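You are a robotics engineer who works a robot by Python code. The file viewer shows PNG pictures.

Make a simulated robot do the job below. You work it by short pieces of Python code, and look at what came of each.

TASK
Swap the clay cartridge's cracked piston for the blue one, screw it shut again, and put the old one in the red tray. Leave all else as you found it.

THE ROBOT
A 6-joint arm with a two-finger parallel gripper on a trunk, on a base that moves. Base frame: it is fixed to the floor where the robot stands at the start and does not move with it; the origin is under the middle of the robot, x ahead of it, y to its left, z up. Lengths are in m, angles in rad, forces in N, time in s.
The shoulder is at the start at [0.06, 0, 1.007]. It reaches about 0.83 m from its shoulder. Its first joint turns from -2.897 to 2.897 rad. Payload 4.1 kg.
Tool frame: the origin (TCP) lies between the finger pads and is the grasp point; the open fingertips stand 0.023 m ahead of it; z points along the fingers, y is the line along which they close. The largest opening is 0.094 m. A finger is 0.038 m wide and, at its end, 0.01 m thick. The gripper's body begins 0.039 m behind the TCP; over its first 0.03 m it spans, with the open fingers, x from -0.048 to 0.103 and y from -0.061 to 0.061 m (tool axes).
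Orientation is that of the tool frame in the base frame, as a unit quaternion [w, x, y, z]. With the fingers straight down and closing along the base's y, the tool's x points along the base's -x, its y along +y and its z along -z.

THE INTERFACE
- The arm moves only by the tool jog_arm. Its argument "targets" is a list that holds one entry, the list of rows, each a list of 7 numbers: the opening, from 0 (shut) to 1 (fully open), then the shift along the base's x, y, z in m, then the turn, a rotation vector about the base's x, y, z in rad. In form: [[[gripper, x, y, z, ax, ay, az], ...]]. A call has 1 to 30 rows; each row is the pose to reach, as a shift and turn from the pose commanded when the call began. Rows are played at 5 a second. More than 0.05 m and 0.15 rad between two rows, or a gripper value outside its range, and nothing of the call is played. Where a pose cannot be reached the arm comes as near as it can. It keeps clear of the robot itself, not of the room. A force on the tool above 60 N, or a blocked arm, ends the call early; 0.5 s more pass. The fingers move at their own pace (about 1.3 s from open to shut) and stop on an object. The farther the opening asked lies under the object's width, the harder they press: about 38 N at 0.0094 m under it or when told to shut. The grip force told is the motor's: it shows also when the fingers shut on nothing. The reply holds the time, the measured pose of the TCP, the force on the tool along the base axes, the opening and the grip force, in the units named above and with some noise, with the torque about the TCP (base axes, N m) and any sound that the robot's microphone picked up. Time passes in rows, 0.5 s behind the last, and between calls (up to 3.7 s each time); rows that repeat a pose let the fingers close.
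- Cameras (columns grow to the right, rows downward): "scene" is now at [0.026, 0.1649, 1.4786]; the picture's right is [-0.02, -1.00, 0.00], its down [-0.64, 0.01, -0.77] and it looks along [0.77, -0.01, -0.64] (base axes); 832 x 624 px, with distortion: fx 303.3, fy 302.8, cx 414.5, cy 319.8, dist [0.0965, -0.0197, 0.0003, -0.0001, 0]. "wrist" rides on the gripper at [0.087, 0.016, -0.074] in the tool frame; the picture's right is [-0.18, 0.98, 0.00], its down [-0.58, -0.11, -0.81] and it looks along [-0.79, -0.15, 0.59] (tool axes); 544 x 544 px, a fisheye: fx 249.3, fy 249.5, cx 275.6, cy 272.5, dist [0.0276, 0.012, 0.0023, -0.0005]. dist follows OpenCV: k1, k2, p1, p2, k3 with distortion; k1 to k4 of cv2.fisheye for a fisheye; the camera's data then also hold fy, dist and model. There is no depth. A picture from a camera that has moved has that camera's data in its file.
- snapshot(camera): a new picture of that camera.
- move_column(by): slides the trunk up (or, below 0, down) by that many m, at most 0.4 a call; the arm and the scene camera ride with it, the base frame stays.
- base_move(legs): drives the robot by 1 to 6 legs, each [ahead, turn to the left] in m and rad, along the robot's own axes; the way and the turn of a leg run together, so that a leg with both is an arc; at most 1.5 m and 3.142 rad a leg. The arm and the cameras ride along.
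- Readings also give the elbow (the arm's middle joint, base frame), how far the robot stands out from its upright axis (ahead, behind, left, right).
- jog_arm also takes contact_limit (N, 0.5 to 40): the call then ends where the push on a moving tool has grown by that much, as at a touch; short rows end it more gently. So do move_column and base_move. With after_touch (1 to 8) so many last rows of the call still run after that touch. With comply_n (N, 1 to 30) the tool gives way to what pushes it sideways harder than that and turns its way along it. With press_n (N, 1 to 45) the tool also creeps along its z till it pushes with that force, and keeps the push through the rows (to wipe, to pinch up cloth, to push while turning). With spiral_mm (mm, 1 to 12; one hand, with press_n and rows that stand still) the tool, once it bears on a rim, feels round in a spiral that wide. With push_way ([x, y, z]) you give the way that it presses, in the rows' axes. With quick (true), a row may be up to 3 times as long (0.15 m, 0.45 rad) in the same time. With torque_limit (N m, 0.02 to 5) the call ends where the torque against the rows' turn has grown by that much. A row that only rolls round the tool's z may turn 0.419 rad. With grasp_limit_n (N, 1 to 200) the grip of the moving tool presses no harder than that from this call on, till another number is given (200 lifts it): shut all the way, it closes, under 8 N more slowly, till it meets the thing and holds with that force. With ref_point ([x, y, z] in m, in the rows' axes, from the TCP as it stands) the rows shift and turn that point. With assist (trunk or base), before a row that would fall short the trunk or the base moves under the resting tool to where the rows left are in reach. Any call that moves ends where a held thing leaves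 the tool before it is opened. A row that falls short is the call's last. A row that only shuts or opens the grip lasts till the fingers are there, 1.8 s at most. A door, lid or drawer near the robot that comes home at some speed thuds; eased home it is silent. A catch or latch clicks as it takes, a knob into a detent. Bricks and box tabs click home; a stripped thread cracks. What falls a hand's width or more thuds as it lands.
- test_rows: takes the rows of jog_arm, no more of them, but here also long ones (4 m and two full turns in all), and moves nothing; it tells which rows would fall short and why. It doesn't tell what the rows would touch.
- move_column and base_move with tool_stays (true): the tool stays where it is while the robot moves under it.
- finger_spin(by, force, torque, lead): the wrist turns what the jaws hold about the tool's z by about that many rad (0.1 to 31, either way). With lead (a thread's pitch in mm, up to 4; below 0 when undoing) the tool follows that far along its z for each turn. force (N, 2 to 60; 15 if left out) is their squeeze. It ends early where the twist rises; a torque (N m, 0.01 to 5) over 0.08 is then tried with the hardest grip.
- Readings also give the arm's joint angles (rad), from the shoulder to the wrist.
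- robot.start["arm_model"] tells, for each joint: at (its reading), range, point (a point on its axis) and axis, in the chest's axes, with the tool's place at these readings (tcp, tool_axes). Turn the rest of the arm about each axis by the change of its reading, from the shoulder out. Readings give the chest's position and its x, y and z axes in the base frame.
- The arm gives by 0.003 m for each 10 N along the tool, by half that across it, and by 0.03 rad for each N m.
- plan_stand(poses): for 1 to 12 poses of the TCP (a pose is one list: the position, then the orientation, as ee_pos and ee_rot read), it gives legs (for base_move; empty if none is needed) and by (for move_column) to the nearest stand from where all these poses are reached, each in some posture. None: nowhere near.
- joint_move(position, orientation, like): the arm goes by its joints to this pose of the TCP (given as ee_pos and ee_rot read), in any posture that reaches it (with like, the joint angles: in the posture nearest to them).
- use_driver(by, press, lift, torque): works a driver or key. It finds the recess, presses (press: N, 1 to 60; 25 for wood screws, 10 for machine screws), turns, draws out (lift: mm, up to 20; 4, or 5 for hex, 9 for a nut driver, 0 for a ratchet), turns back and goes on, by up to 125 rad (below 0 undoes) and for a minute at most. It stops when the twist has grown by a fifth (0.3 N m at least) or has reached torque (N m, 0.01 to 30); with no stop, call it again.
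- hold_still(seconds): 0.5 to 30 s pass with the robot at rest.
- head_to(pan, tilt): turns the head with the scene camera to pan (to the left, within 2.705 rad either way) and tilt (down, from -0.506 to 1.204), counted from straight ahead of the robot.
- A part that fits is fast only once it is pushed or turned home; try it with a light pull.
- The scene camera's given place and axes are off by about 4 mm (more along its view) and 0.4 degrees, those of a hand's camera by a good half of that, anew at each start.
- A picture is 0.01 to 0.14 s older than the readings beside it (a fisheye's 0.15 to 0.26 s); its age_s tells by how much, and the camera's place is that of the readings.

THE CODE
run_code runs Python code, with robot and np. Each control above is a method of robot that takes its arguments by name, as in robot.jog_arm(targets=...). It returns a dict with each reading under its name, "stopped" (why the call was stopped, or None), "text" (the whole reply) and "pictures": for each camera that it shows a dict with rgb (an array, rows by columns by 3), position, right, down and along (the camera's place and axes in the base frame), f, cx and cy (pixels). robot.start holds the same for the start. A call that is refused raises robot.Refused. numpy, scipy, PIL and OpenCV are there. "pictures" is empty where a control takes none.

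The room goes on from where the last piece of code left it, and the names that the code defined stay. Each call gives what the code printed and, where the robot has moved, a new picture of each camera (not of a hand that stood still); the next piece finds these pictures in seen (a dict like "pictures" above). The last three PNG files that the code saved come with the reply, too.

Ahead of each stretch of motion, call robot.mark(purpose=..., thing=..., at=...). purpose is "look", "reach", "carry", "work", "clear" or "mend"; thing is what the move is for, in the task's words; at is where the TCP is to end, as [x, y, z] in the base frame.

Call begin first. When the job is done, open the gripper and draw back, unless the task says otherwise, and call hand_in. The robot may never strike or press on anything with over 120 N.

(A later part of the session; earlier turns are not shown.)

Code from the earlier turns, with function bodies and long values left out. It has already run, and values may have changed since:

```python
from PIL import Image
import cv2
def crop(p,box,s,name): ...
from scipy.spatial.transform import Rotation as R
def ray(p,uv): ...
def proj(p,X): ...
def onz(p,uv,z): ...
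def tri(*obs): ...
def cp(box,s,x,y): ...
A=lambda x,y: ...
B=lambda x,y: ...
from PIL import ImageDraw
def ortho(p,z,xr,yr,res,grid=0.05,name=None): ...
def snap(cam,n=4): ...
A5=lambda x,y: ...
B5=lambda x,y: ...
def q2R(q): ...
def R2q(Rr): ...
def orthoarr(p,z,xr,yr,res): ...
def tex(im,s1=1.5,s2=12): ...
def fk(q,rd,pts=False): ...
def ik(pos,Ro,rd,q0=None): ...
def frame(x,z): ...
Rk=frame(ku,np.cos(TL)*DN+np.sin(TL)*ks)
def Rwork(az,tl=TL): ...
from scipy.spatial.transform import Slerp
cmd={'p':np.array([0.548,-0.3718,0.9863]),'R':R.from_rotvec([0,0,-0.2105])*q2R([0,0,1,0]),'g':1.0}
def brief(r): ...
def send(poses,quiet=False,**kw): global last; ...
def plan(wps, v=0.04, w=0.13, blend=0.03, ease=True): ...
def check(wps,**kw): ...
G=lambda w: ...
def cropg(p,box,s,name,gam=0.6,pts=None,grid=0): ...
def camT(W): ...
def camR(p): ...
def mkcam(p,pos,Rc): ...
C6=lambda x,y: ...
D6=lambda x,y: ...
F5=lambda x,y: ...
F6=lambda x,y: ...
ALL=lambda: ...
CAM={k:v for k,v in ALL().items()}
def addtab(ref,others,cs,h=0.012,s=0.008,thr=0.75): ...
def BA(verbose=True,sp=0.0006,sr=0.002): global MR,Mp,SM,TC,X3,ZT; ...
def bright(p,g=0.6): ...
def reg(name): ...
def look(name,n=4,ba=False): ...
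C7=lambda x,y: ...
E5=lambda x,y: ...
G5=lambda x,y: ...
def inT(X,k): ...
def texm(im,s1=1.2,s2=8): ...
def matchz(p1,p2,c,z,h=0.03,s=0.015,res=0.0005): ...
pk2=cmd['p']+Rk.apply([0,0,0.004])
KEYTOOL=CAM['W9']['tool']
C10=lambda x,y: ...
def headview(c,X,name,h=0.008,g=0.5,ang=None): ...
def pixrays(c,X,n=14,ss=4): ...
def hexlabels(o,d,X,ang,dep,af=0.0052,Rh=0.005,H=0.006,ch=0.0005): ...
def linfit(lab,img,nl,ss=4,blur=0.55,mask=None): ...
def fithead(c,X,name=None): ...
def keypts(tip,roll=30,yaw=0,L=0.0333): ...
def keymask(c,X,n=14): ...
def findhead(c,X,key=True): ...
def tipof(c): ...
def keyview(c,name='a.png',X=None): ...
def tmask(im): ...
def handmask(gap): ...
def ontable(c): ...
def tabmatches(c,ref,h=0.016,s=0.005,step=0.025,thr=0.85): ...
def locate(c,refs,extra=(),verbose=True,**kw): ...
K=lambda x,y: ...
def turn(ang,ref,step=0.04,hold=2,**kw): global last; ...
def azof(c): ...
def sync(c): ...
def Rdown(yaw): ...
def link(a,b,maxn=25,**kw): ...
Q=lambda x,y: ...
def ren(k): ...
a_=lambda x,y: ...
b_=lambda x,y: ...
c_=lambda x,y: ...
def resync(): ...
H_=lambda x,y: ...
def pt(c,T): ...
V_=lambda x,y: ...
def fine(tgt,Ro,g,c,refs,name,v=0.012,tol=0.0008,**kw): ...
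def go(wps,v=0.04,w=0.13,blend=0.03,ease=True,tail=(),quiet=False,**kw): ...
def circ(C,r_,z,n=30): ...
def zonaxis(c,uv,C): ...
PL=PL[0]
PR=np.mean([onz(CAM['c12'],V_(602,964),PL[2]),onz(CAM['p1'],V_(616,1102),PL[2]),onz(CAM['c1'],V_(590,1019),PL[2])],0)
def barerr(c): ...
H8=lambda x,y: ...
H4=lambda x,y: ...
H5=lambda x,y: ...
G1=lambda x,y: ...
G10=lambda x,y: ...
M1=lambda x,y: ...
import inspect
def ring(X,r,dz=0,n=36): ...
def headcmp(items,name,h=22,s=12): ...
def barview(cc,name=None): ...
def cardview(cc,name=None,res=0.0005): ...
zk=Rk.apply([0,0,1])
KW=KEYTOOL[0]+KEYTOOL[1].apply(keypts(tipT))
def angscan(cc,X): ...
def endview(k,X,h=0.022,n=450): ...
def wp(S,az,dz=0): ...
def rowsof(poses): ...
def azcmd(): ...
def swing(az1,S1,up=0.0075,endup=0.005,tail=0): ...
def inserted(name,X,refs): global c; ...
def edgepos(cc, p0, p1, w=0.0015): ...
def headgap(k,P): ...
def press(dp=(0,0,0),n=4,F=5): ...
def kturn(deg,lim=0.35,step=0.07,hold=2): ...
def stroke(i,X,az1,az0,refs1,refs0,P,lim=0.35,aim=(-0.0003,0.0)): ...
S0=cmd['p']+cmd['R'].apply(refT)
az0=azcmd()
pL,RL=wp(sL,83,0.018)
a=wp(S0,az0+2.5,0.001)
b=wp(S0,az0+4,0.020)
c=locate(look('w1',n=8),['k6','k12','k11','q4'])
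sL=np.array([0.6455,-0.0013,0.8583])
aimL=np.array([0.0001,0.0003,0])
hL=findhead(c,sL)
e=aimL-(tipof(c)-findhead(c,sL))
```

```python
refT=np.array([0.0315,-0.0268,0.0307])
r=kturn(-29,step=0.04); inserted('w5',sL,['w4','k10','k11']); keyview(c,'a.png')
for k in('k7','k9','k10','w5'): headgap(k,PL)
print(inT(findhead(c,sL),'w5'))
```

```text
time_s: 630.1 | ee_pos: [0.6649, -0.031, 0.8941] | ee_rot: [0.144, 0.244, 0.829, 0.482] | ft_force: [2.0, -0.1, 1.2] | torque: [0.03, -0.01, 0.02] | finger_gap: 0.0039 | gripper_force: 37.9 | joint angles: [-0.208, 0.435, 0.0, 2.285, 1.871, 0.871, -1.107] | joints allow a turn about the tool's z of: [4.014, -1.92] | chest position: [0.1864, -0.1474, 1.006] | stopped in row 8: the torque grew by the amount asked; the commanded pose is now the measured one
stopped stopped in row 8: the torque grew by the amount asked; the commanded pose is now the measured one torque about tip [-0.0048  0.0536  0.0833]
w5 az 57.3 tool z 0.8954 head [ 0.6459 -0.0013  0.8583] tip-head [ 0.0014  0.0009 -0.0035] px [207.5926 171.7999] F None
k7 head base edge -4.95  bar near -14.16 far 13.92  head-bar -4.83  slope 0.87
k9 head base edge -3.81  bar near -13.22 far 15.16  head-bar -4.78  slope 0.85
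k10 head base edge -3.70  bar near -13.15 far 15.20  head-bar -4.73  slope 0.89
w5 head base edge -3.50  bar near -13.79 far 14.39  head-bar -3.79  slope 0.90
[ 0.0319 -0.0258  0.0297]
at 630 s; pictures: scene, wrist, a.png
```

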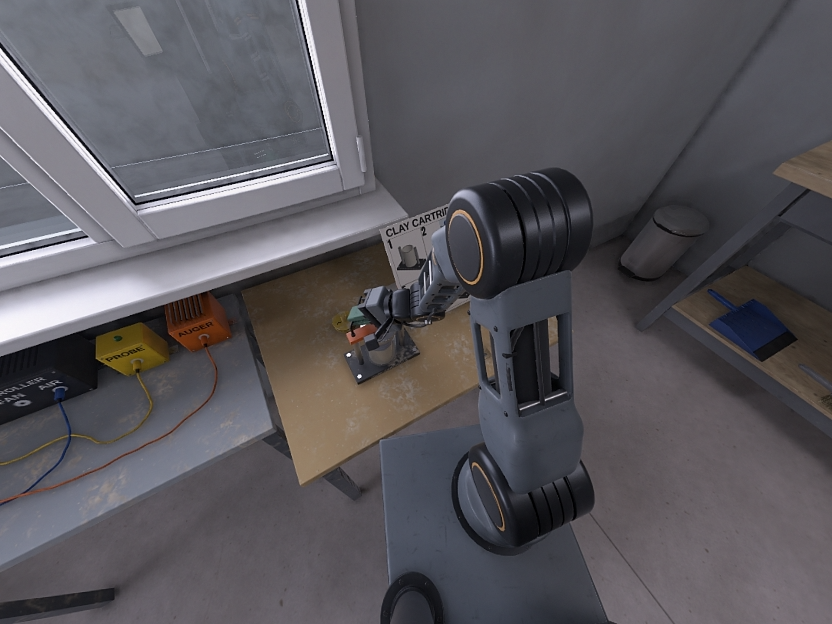

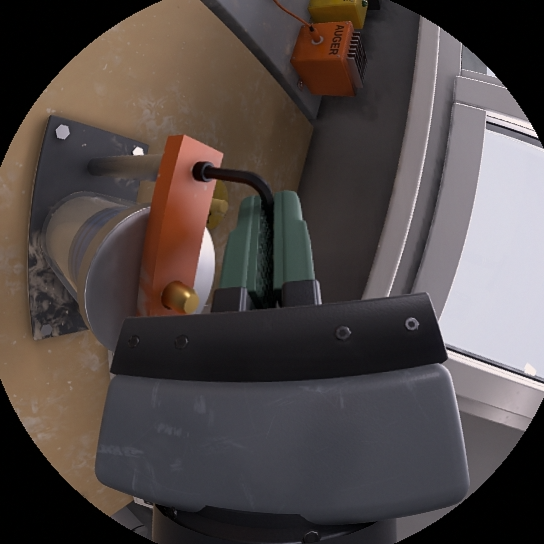

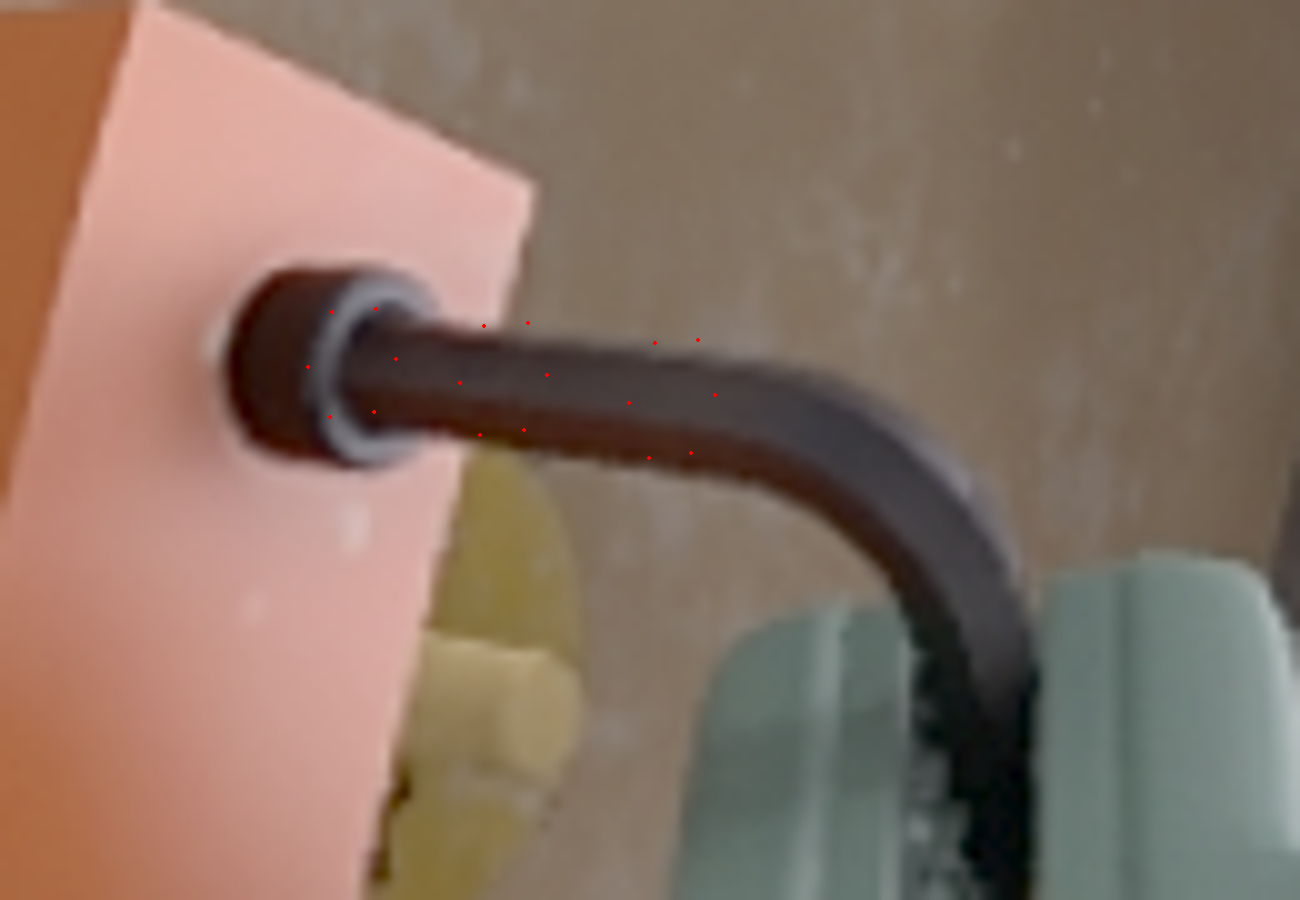

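```python
refT=np.array([0.0316,-0.026,0.0303])
r=kturn(-8,lim=0.32,step=0.015,hold=1); inserted('w6',sL,['w5','k11']); headgap('w6',PL); headgap('k11',PL)
keyview(c,'a.png')
```

```text
time_s: 631.4 | ee_pos: [0.6643, -0.0316, 0.8942] | ee_rot: [0.15, 0.25, 0.826, 0.482] | ft_force: [-1.1, 0.8, 1.0] | torque: [-0.03, -0.09, 0.13] | finger_gap: 0.0039 | gripper_force: 38.2 | joint angles: [-0.211, 0.431, 0.0, 2.295, 1.904, 0.869, -1.126] | joints allow a turn about the tool's z of: [4.014, -1.745] | chest position: [0.1864, -0.1474, 1.0061] | stopped in row 4: the torque grew by the amount asked; the commanded pose is now the measured one
stopped stopped in row 4: the torque grew by the amount asked; the commanded pose is now the measured one torque about tip [-0.091  -0.1464  0.108 ]
w6 az 56.3 tool z 0.8955 head [ 0.646  -0.0013  0.8583] tip-head [ 0.0013  0.0009 -0.0034] px [207.5075 171.9969] F None
w6 head base edge -3.41  bar near -13.75 far 14.30  head-bar -3.68  slope 0.91
k11 head base edge -4.03  bar near -13.18 far 15.13  head-bar -5.01  slope 0.92
at 631 s; pictures: scene, wrist, a.png
```

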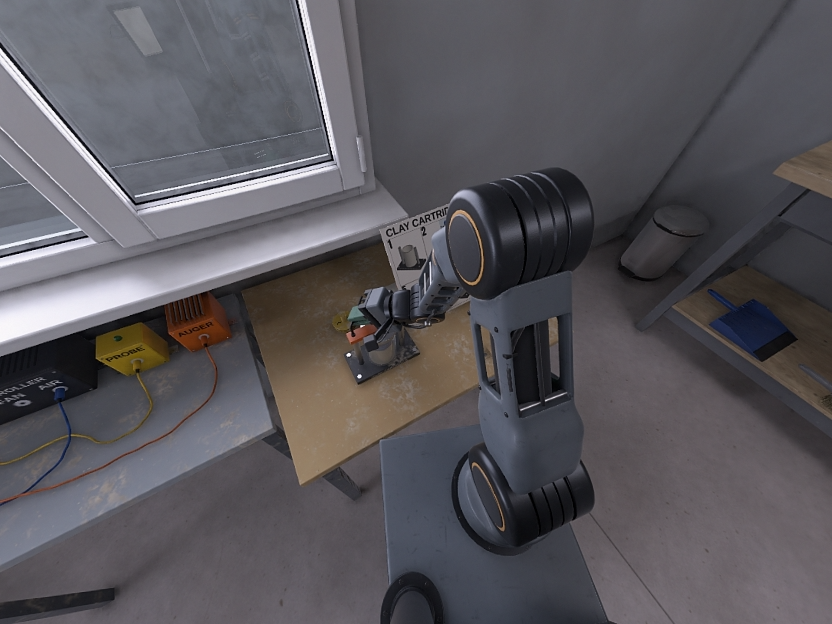

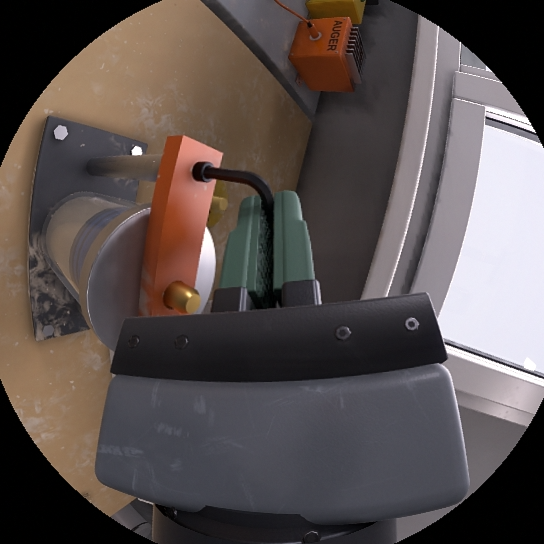

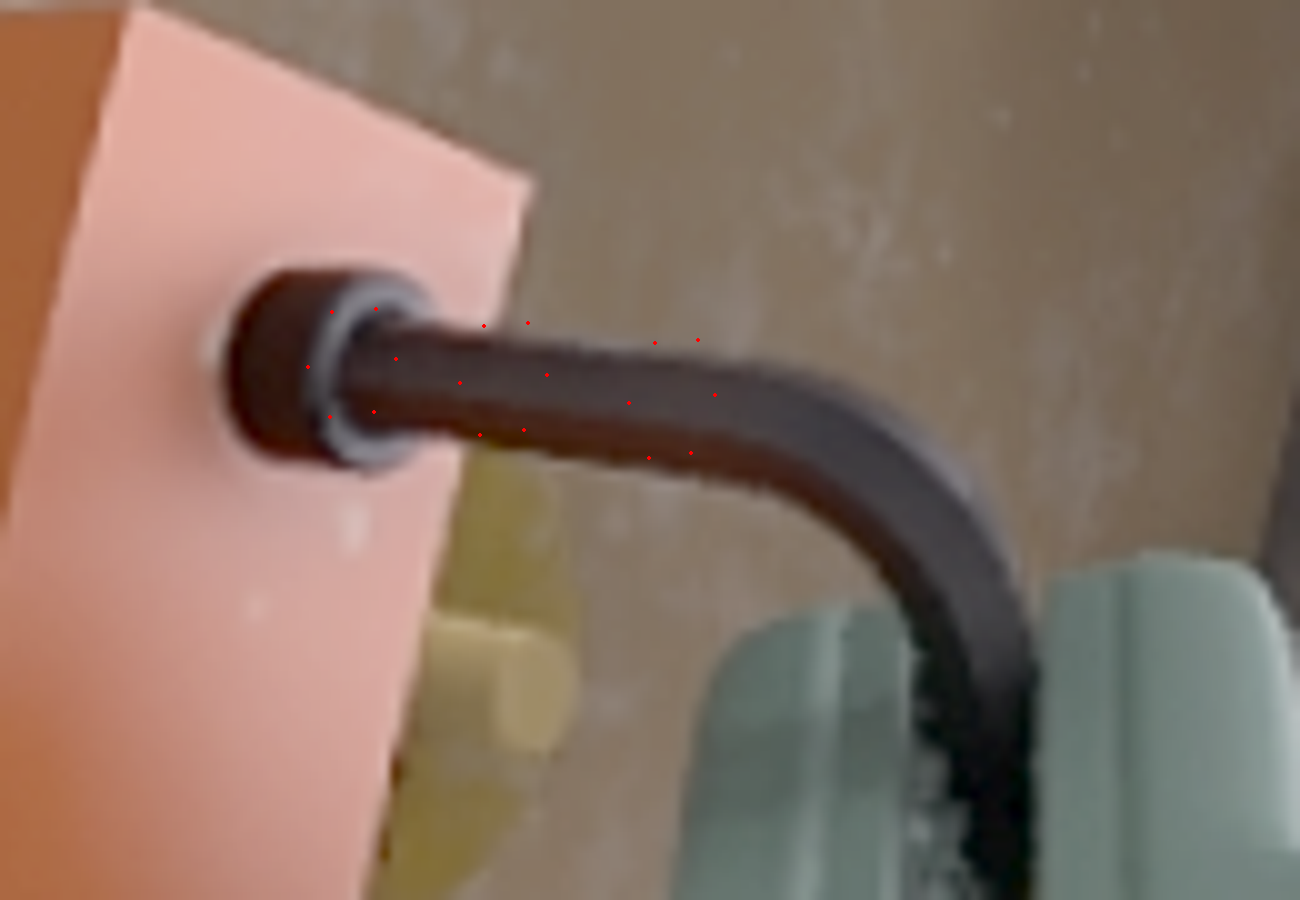

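```python
CAM['w6']=locate(CAM['w6'],['k11'],step=0.012); c=CAM['w6']; print(c['tool'][0],CAM['k11']['tool'][0]); headgap('w6',PL); headgap('k11',PL)
CAM['v2']=locate(CAM['v2'],['k2'],step=0.012); print(CAM['v2']['tool'][0],CAM['k2']['tool'][0]); headgap('v2',PR); headgap('k2',PR)
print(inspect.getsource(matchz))
def shift(a,b,X,h=0.005,s=0.003):
    d,sc=matchz(CAM[a],CAM[b],(X[0],X[1]),X[2],h=h,s=s,res=0.0001); return np.round(np.array(d)*1e3,2),round(float(sc),2)
for a,b,names in(('k11','w6',('barLF','barLB','barLFlow','fit','boltLF')),('k2','v2',('barRF','barRB','barRFlow','fit','boltRB'))):
    for n in names: print(a,b,n,shift(a,b,X3[n]), ((X3[n]-CAM[a]['position'])[:2]/(CAM[a]['position'][2]-X3[n][2])).round(2))
print('headL',shift('k11','w6',[PL[0]-0.003,PL[1],0.855],h=0.005)); print('headR',shift('k2','v2',[PR[0]-0.003,PR[1],0.855],h=0.005))
Image.fromarray(np.vstack([np.hstack([endview(k,P,h=0.035,n=600) for k in ks]) for ks,P in((('k11','w6'),PL),(('k2','v2'),PR))])).save('a.png')
```

```text
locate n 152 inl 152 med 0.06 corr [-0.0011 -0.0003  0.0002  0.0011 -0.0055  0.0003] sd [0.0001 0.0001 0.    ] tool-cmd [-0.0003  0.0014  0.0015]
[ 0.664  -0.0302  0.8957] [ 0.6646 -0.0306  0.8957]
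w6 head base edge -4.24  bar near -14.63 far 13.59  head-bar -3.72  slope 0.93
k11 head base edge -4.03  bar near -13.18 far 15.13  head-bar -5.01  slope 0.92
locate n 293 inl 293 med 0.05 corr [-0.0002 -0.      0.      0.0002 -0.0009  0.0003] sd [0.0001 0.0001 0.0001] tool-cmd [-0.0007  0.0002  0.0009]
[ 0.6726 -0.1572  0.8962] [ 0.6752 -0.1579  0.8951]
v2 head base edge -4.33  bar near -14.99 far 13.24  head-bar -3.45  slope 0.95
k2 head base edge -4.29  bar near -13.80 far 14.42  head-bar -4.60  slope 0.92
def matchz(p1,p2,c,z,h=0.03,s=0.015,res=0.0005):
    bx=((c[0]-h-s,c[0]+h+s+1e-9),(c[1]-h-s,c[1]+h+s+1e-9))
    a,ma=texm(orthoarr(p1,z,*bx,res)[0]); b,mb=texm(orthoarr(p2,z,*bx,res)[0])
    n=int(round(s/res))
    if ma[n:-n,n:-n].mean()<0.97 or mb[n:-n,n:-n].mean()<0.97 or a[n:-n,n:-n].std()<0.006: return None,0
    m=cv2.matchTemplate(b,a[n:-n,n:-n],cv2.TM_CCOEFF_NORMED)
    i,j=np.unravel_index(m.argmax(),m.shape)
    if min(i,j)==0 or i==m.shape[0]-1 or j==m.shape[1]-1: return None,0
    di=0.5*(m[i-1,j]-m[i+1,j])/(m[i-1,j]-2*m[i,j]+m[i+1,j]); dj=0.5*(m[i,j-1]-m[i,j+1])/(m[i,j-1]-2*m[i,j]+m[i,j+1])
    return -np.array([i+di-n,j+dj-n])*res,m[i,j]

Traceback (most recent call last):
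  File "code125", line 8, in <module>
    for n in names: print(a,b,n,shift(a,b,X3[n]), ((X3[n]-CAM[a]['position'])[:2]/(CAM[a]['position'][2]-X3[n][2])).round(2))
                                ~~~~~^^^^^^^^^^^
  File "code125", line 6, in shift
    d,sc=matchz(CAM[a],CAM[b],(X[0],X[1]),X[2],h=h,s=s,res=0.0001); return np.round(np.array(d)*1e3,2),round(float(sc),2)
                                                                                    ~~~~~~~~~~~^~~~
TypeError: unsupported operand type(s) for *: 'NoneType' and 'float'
at 631 s; pictures: none, as the robot has not moved
```

```python
def shift(a,b,X,h=0.005,s=0.003,res=0.0001):
    f=lambda k,hh:np.array(ortho(CAM[k],X[2],(X[0]-hh,X[0]+hh+1e-9),(X[1]-hh,X[1]+hh+1e-9),res,grid=0))
    m=cv2.matchTemplate(f(b,h+s),f(a,h),cv2.TM_CCOEFF_NORMED); i,j=np.unravel_index(m.argmax(),m.shape); n=int(round(s/res))
    return -np.array([i-n,j-n])*res*1e3,round(float(m.max()),2)
for a,b,names in(('k11','w6',('barLF','barLB','barLFlow','fit','boltLF')),('k2','v2',('barRF','barRB','barRFlow','fit','boltRB'))):
    for n in names: print(a,b,n,shift(a,b,X3[n],h=0.008 if n in('fit','boltLF','boltRB') else 0.005), ((X3[n]-CAM[a]['position'])[:2]/(CAM[a]['position'][2]-X3[n][2])).round(2))
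print('headL',shift('k11','w6',[PL[0]-0.003,PL[1],0.855],h=0.006)); print('headR',shift('k2','v2',[PR[0]-0.003,PR[1],0.855],h=0.006))
Image.fromarray(np.vstack([np.hstack([endview(k,P,h=0.055,n=700) for k in ks]) for ks,P in((('k11','w6'),PL),(('k2','v2'),PR))])).save('a.png')
```

```text
k11 w6 barLF (array([-1.2, -1.1]), 0.88) [0.69 0.44]
k11 w6 barLB (array([-1.5, -1.1]), 0.99) [0.99 0.48]
k11 w6 barLFlow (array([-1.2, -1.1]), 0.92) [0.61 0.39]
k11 w6 fit (array([-0.7, -0.2]), 0.95) [ 1.11 -0.4 ]
k11 w6 boltLF (array([0., 0.]), 0.99) [0.18 0.19]
k2 v2 barRF (array([-1. , -0.1]), 0.86) [ 0.78 -0.09]
k2 v2 barRB (array([-1. , -0.8]), 0.91) [ 1.08 -0.05]
k2 v2 barRFlow (array([-1.2,  0. ]), 0.82) [ 0.69 -0.08]
k2 v2 fit (array([-0.4, -0.4]), 0.99) [0.94 0.86]
k2 v2 boltRB (array([ 0. , -0.4]), 0.96) [ 0.55 -0.03]
headL (array([-0.3, -0.1]), 0.99)
headR (array([-0.1,  0.1]), 0.99)
at 631 s; pictures: a.png
```

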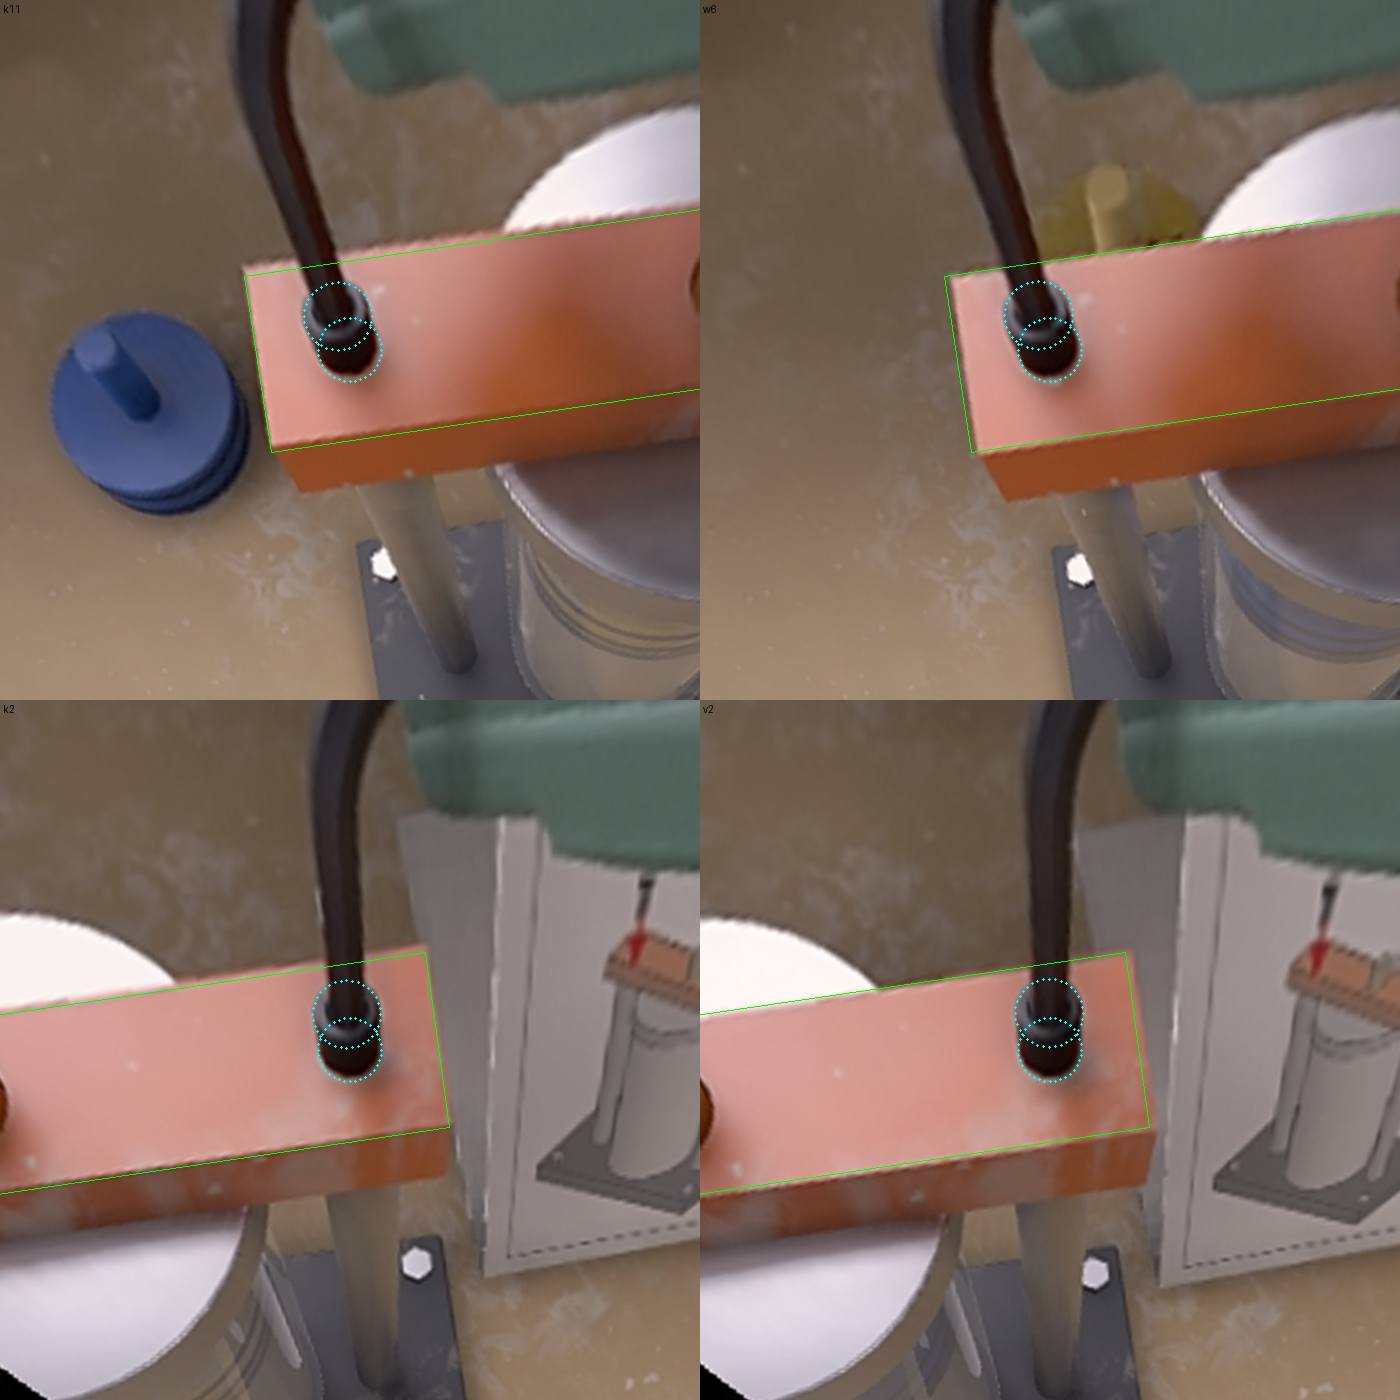

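```python
S0=cmd['p']+cmd['R'].apply(refT); az0=azcmd()
Rk2=Rk*R.from_rotvec([0,-0.045,0])
a=wp(S0,az0+2.5,0.001); b=wp(S0,az0+4,0.026)
Rm=Slerp([0,1],R.concatenate([b[1],Rk2]))([0.42])[0]
pk4=pk2+[0.0015,0.0005,0]
wps=[(a[0],a[1],None),(b[0],b[1],None),([0.655,-0.30,0.92],Rm,None),(pk4+[0,0,0.045],Rk2,None),(pk4+[0,0,0.009],None,None)]
ps=[(a[0],a[1],0.0),(*wp(S0,az0+3.5,0.007),0.0)]
keep=dict(cmd); cmd.update(p=ps[-1][0],R=ps[-1][1]); ps+=plan(wps[1:],blend=0.02); cmd.update(keep); ps+=[ps[-1]]*2; print(len(ps))
robot.mark(purpose="carry",thing="hex key back to its rest",at=list(map(float,pk4)))
assert len(ps)<=30
r=send(ps)
c=locate(look('x1'),['W9','k13','q1'],h=0.009,step=0.012); CAM['x1']=c
print(c['tool'][0]-KEYTOOL[0])
ims=[]
for k in('x1','k13'):
    cropg(CAM[k],(180,120,340,300),4,'a.png',pts=proj(CAM[k],KW)); ims.append(np.array(Image.open('a.png')))
Image.fromarray(np.hstack(ims)).save('a.png')
```

```text
23
time_s: 636.0 | ee_pos: [0.6593, -0.4987, 0.7396] | ee_rot: [-0.185, 0.735, 0.626, -0.183] | ft_force: [0.3, 0.5, -0.7] | mean force: [0.26, 0.13, -0.31] | torque: [-0.02, 0.01, 0.03] | finger_gap: 0.0039 | gripper_force: 38.1 | joint angles: [0.393, 1.312, 0.0, 0.855, -0.255, 1.445, 1.22] | joints allow a turn about the tool's z of: [1.745, -4.189] | chest position: [0.1865, -0.1474, 1.0061]
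stopped: None  meas-cmd [-0.0005  0.001  -0.0003] [ 0.0018  0.0012 -0.0014]
locate n 228 inl 183 med 0.2 corr [-0.0011 -0.002   0.0005  0.0008  0.      0.0001] sd [0. 0. 0.] tool-cmd [-0.      0.001   0.0002]
[0.0006 0.0014 0.0095]
at 636 s; pictures: scene, wrist, a.png
```

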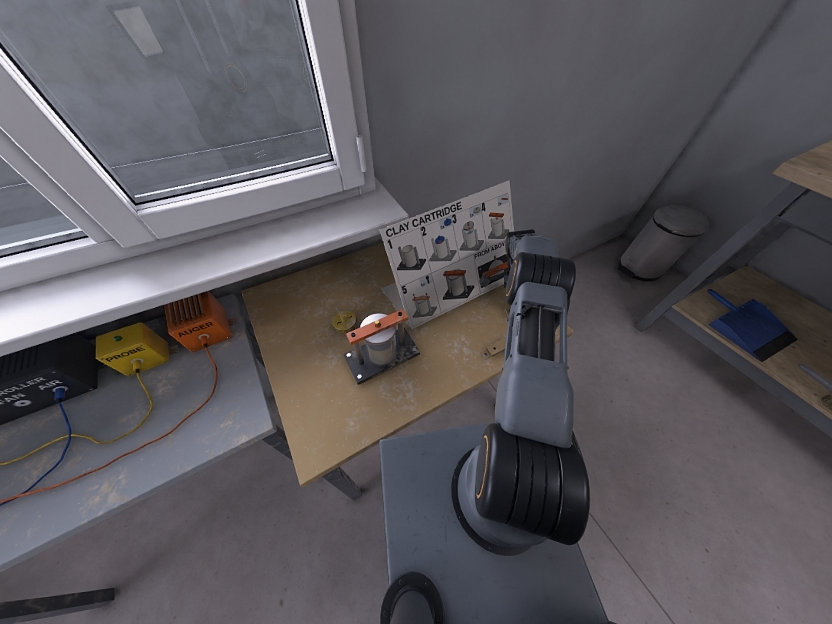

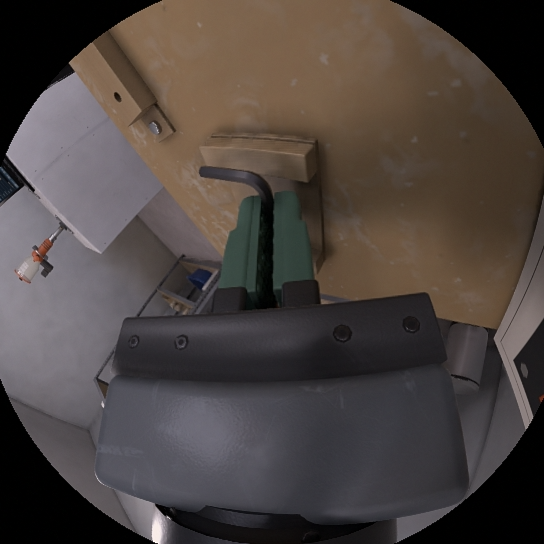

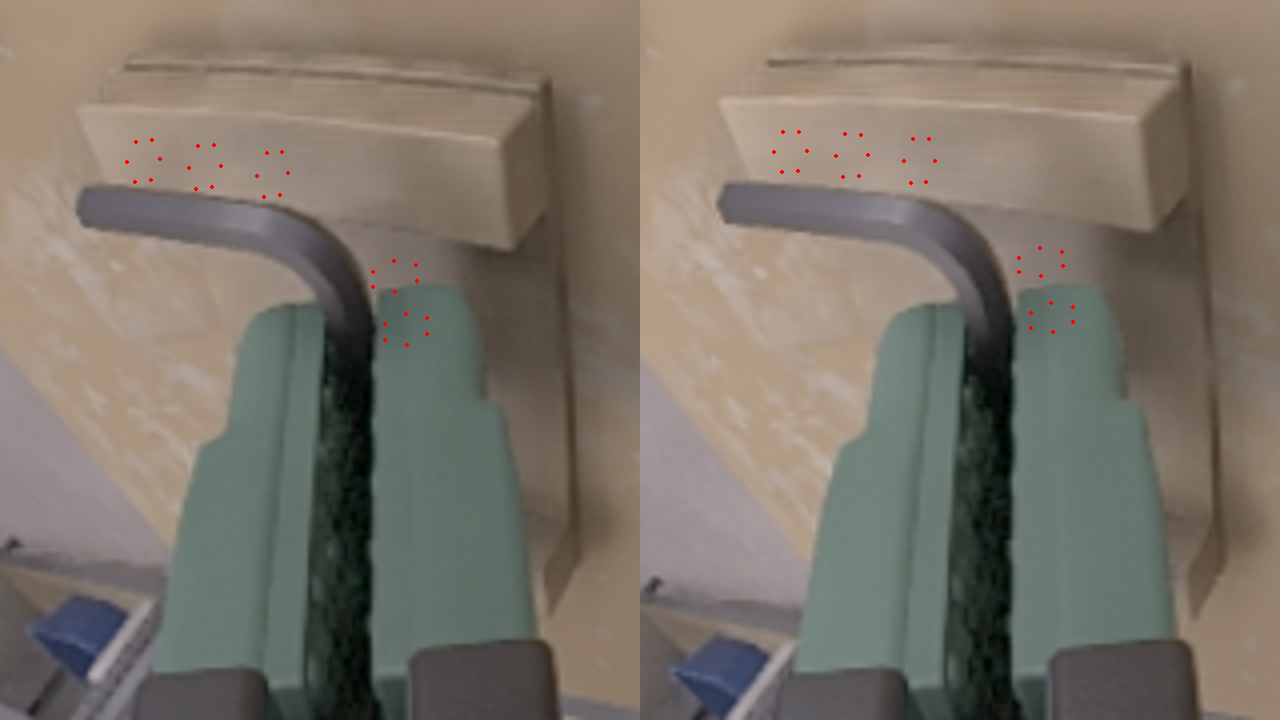

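```python
p=cmd['p'].copy()
r=go([(p+[-0.0003,-0.0025,-0.004],None,None),(p+[-0.0003,-0.0025,-0.0115],None,None)],v=0.002,contact_limit=2.5)
c=locate(look('x2'),['W9','x1'],h=0.009,step=0.012); CAM['x2']=c; dz=(c['tool'][0]-KEYTOOL[0]); print(dz)
if dz[2]<0.003:
    robot.mark(purpose="clear",thing="hex key",at=list(map(float,pk2-0.05*zk)))
    send([(cmd['p'],cmd['R'],G(0.009))]*2)
    c=look('x3')
cropg(c,(180,120,340,300),4,'a.png')
```

```text
time_s: 638.1 | ee_pos: [0.6606, -0.5018, 0.7317] | ee_rot: [-0.184, 0.735, 0.626, -0.184] | ft_force: [0.0, -0.2, 1.5] | torque: [-0.05, 0.03, 0.0] | finger_gap: 0.0039 | gripper_force: 38.1 | joint angles: [0.398, 1.34, 0.0, 0.819, -0.257, 1.45, 1.215] | joints allow a turn about the tool's z of: [1.745, -4.189] | chest position: [0.1864, -0.1474, 1.0061] | stopped in row 8: the force on the tool changed by as much as was asked; the commanded pose now lies on the row's line, as far along as the tool got
stopped: stopped in row 8: the force on the tool changed by as much as was asked; the commanded pose now lies on the row's line, as far along as the tool got  meas-cmd [0. 0. 0.] [-0.001   0.0015 -0.0007]
locate n 147 inl 127 med 0.18 corr [ 0.0003 -0.0001 -0.0012 -0.0005 -0.0009 -0.0006] sd [0. 0. 0.] tool-cmd [-0.0004  0.0001  0.0006]
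[ 0.001  -0.0016  0.0017]
time_s: 638.9 | ee_pos: [0.6604, -0.5013, 0.7315] | ee_rot: [-0.184, 0.735, 0.626, -0.184] | ft_force: [-0.1, 0.6, -0.2] | mean force: [0.05, -0.08, 0.79] | torque: [0.04, 0.0, -0.01] | finger_gap: 0.0084 | gripper_force: 0.1 | joint angles: [0.398, 1.339, 0.0, 0.824, -0.257, 1.449, 1.215] | joints allow a turn about the tool's z of: [1.745, -4.189] | chest position: [0.1865, -0.1475, 1.0061]
stopped: None  meas-cmd [-0.0002  0.0005 -0.0002] [-0.001   0.0015 -0.0007]
at 639 s; pictures: scene, wrist, a.png
```

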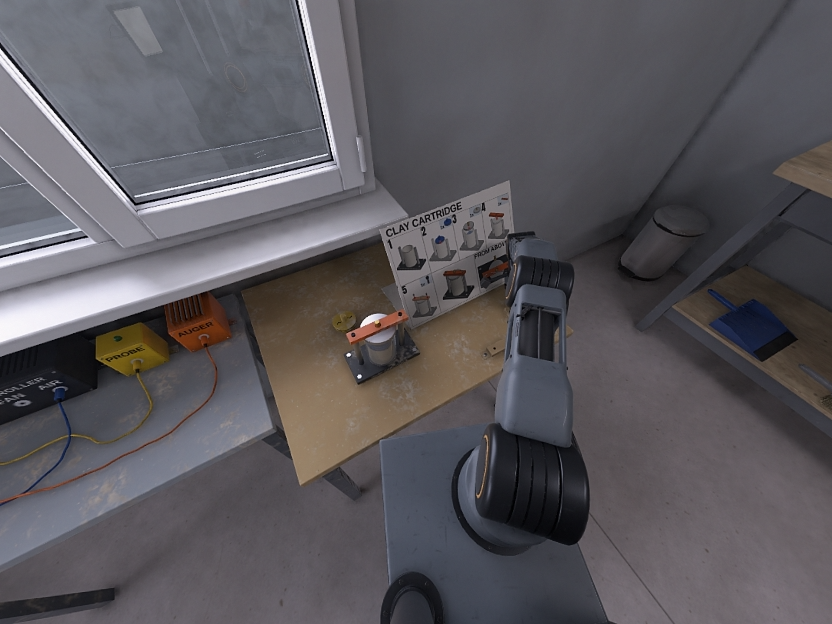

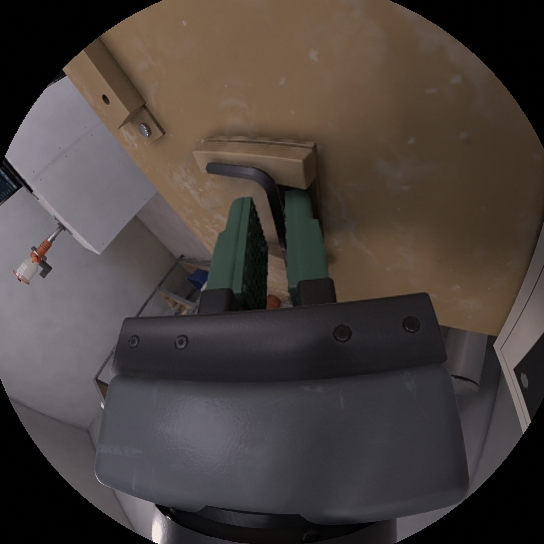

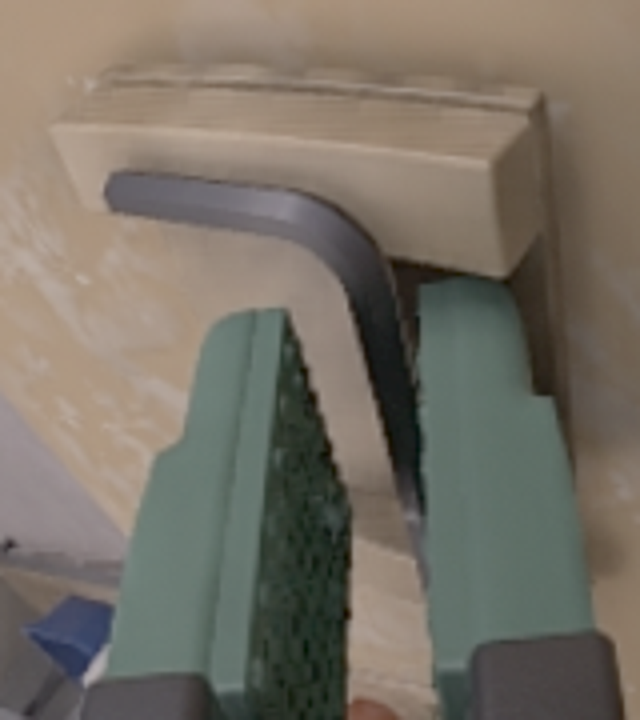

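```python
TR0=np.array([1.02,-0.33,0.72])
res=[]
for k,cc in CAM.items():
    if cc['model']!='fisheye': continue
    uv=proj(cc,TR0)
    if not(5<uv[0]<539 and 5<uv[1]<539): continue
    u,v=np.round(uv).astype(int); a=cc['rgb'][max(v-60,0):v+60,max(u-60,0):u+60].astype(float)
    m=(a[...,0]>2.6*a[...,1])&(a[...,0]>2.2*a[...,2])&(a[...,0]>25)&(a[...,2]>0.8*a[...,1])
    res.append((m.sum(),k))
res.sort(reverse=True); print(res[:30])
ims=[]
for n,k in res[:24]:
    cc=CAM[k]; u,v=np.round(proj(cc,TR0)).astype(int)
    cropg(cc,(u-75,v-75,u+75,v+75),2,'a.png'); im=Image.open('a.png'); ImageDraw.Draw(im).text((3,3),k+' '+str(cc['position'].round(2)),fill=(255,255,0)); ims.append(np.array(im))
Image.fromarray(np.vstack([np.hstack(ims[i:i+6]) for i in range(0,24,6)])).save('a.png')
sc=snap('scene'); SC1=sc; cropg(sc,(220,150,620,520),3.5,'b.png',gam=0.7)
cropg(CAM['S0'],(0,0,832,624),1.8,'c.png',gam=0.7)
```

```text
[(np.int64(2018), 'b4'), (np.int64(2006), 'p4'), (np.int64(1993), 'c1'), (np.int64(1989), 'b10'), (np.int64(1981), 'b9'), (np.int64(1979), 'c4'), (np.int64(1976), 'b13'), (np.int64(1970), 'c12'), (np.int64(1967), 'm1'), (np.int64(1965), 'n4'), (np.int64(1962), 'c9'), (np.int64(1954), 'b1'), (np.int64(1946), 'n5'), (np.int64(1939), 'b3'), (np.int64(1938), 'c10'), (np.int64(1935), 'm3'), (np.int64(1934), 'm4'), (np.int64(1929), 'b2'), (np.int64(1927), 'c3'), (np.int64(1927), 'b11'), (np.int64(1921), 'm2'), (np.int64(1921), 'b12'), (np.int64(1919), 'c11'), (np.int64(1905), 'c2'), (np.int64(1896), 'p1'), (np.int64(1803), 'n6'), (np.int64(1796), 'p3'), (np.int64(1790), 'p2'), (np.int64(1722), 'g7'), (np.int64(1659), 'g6')]
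at 639 s; pictures: a.png, b.png, c.png
```

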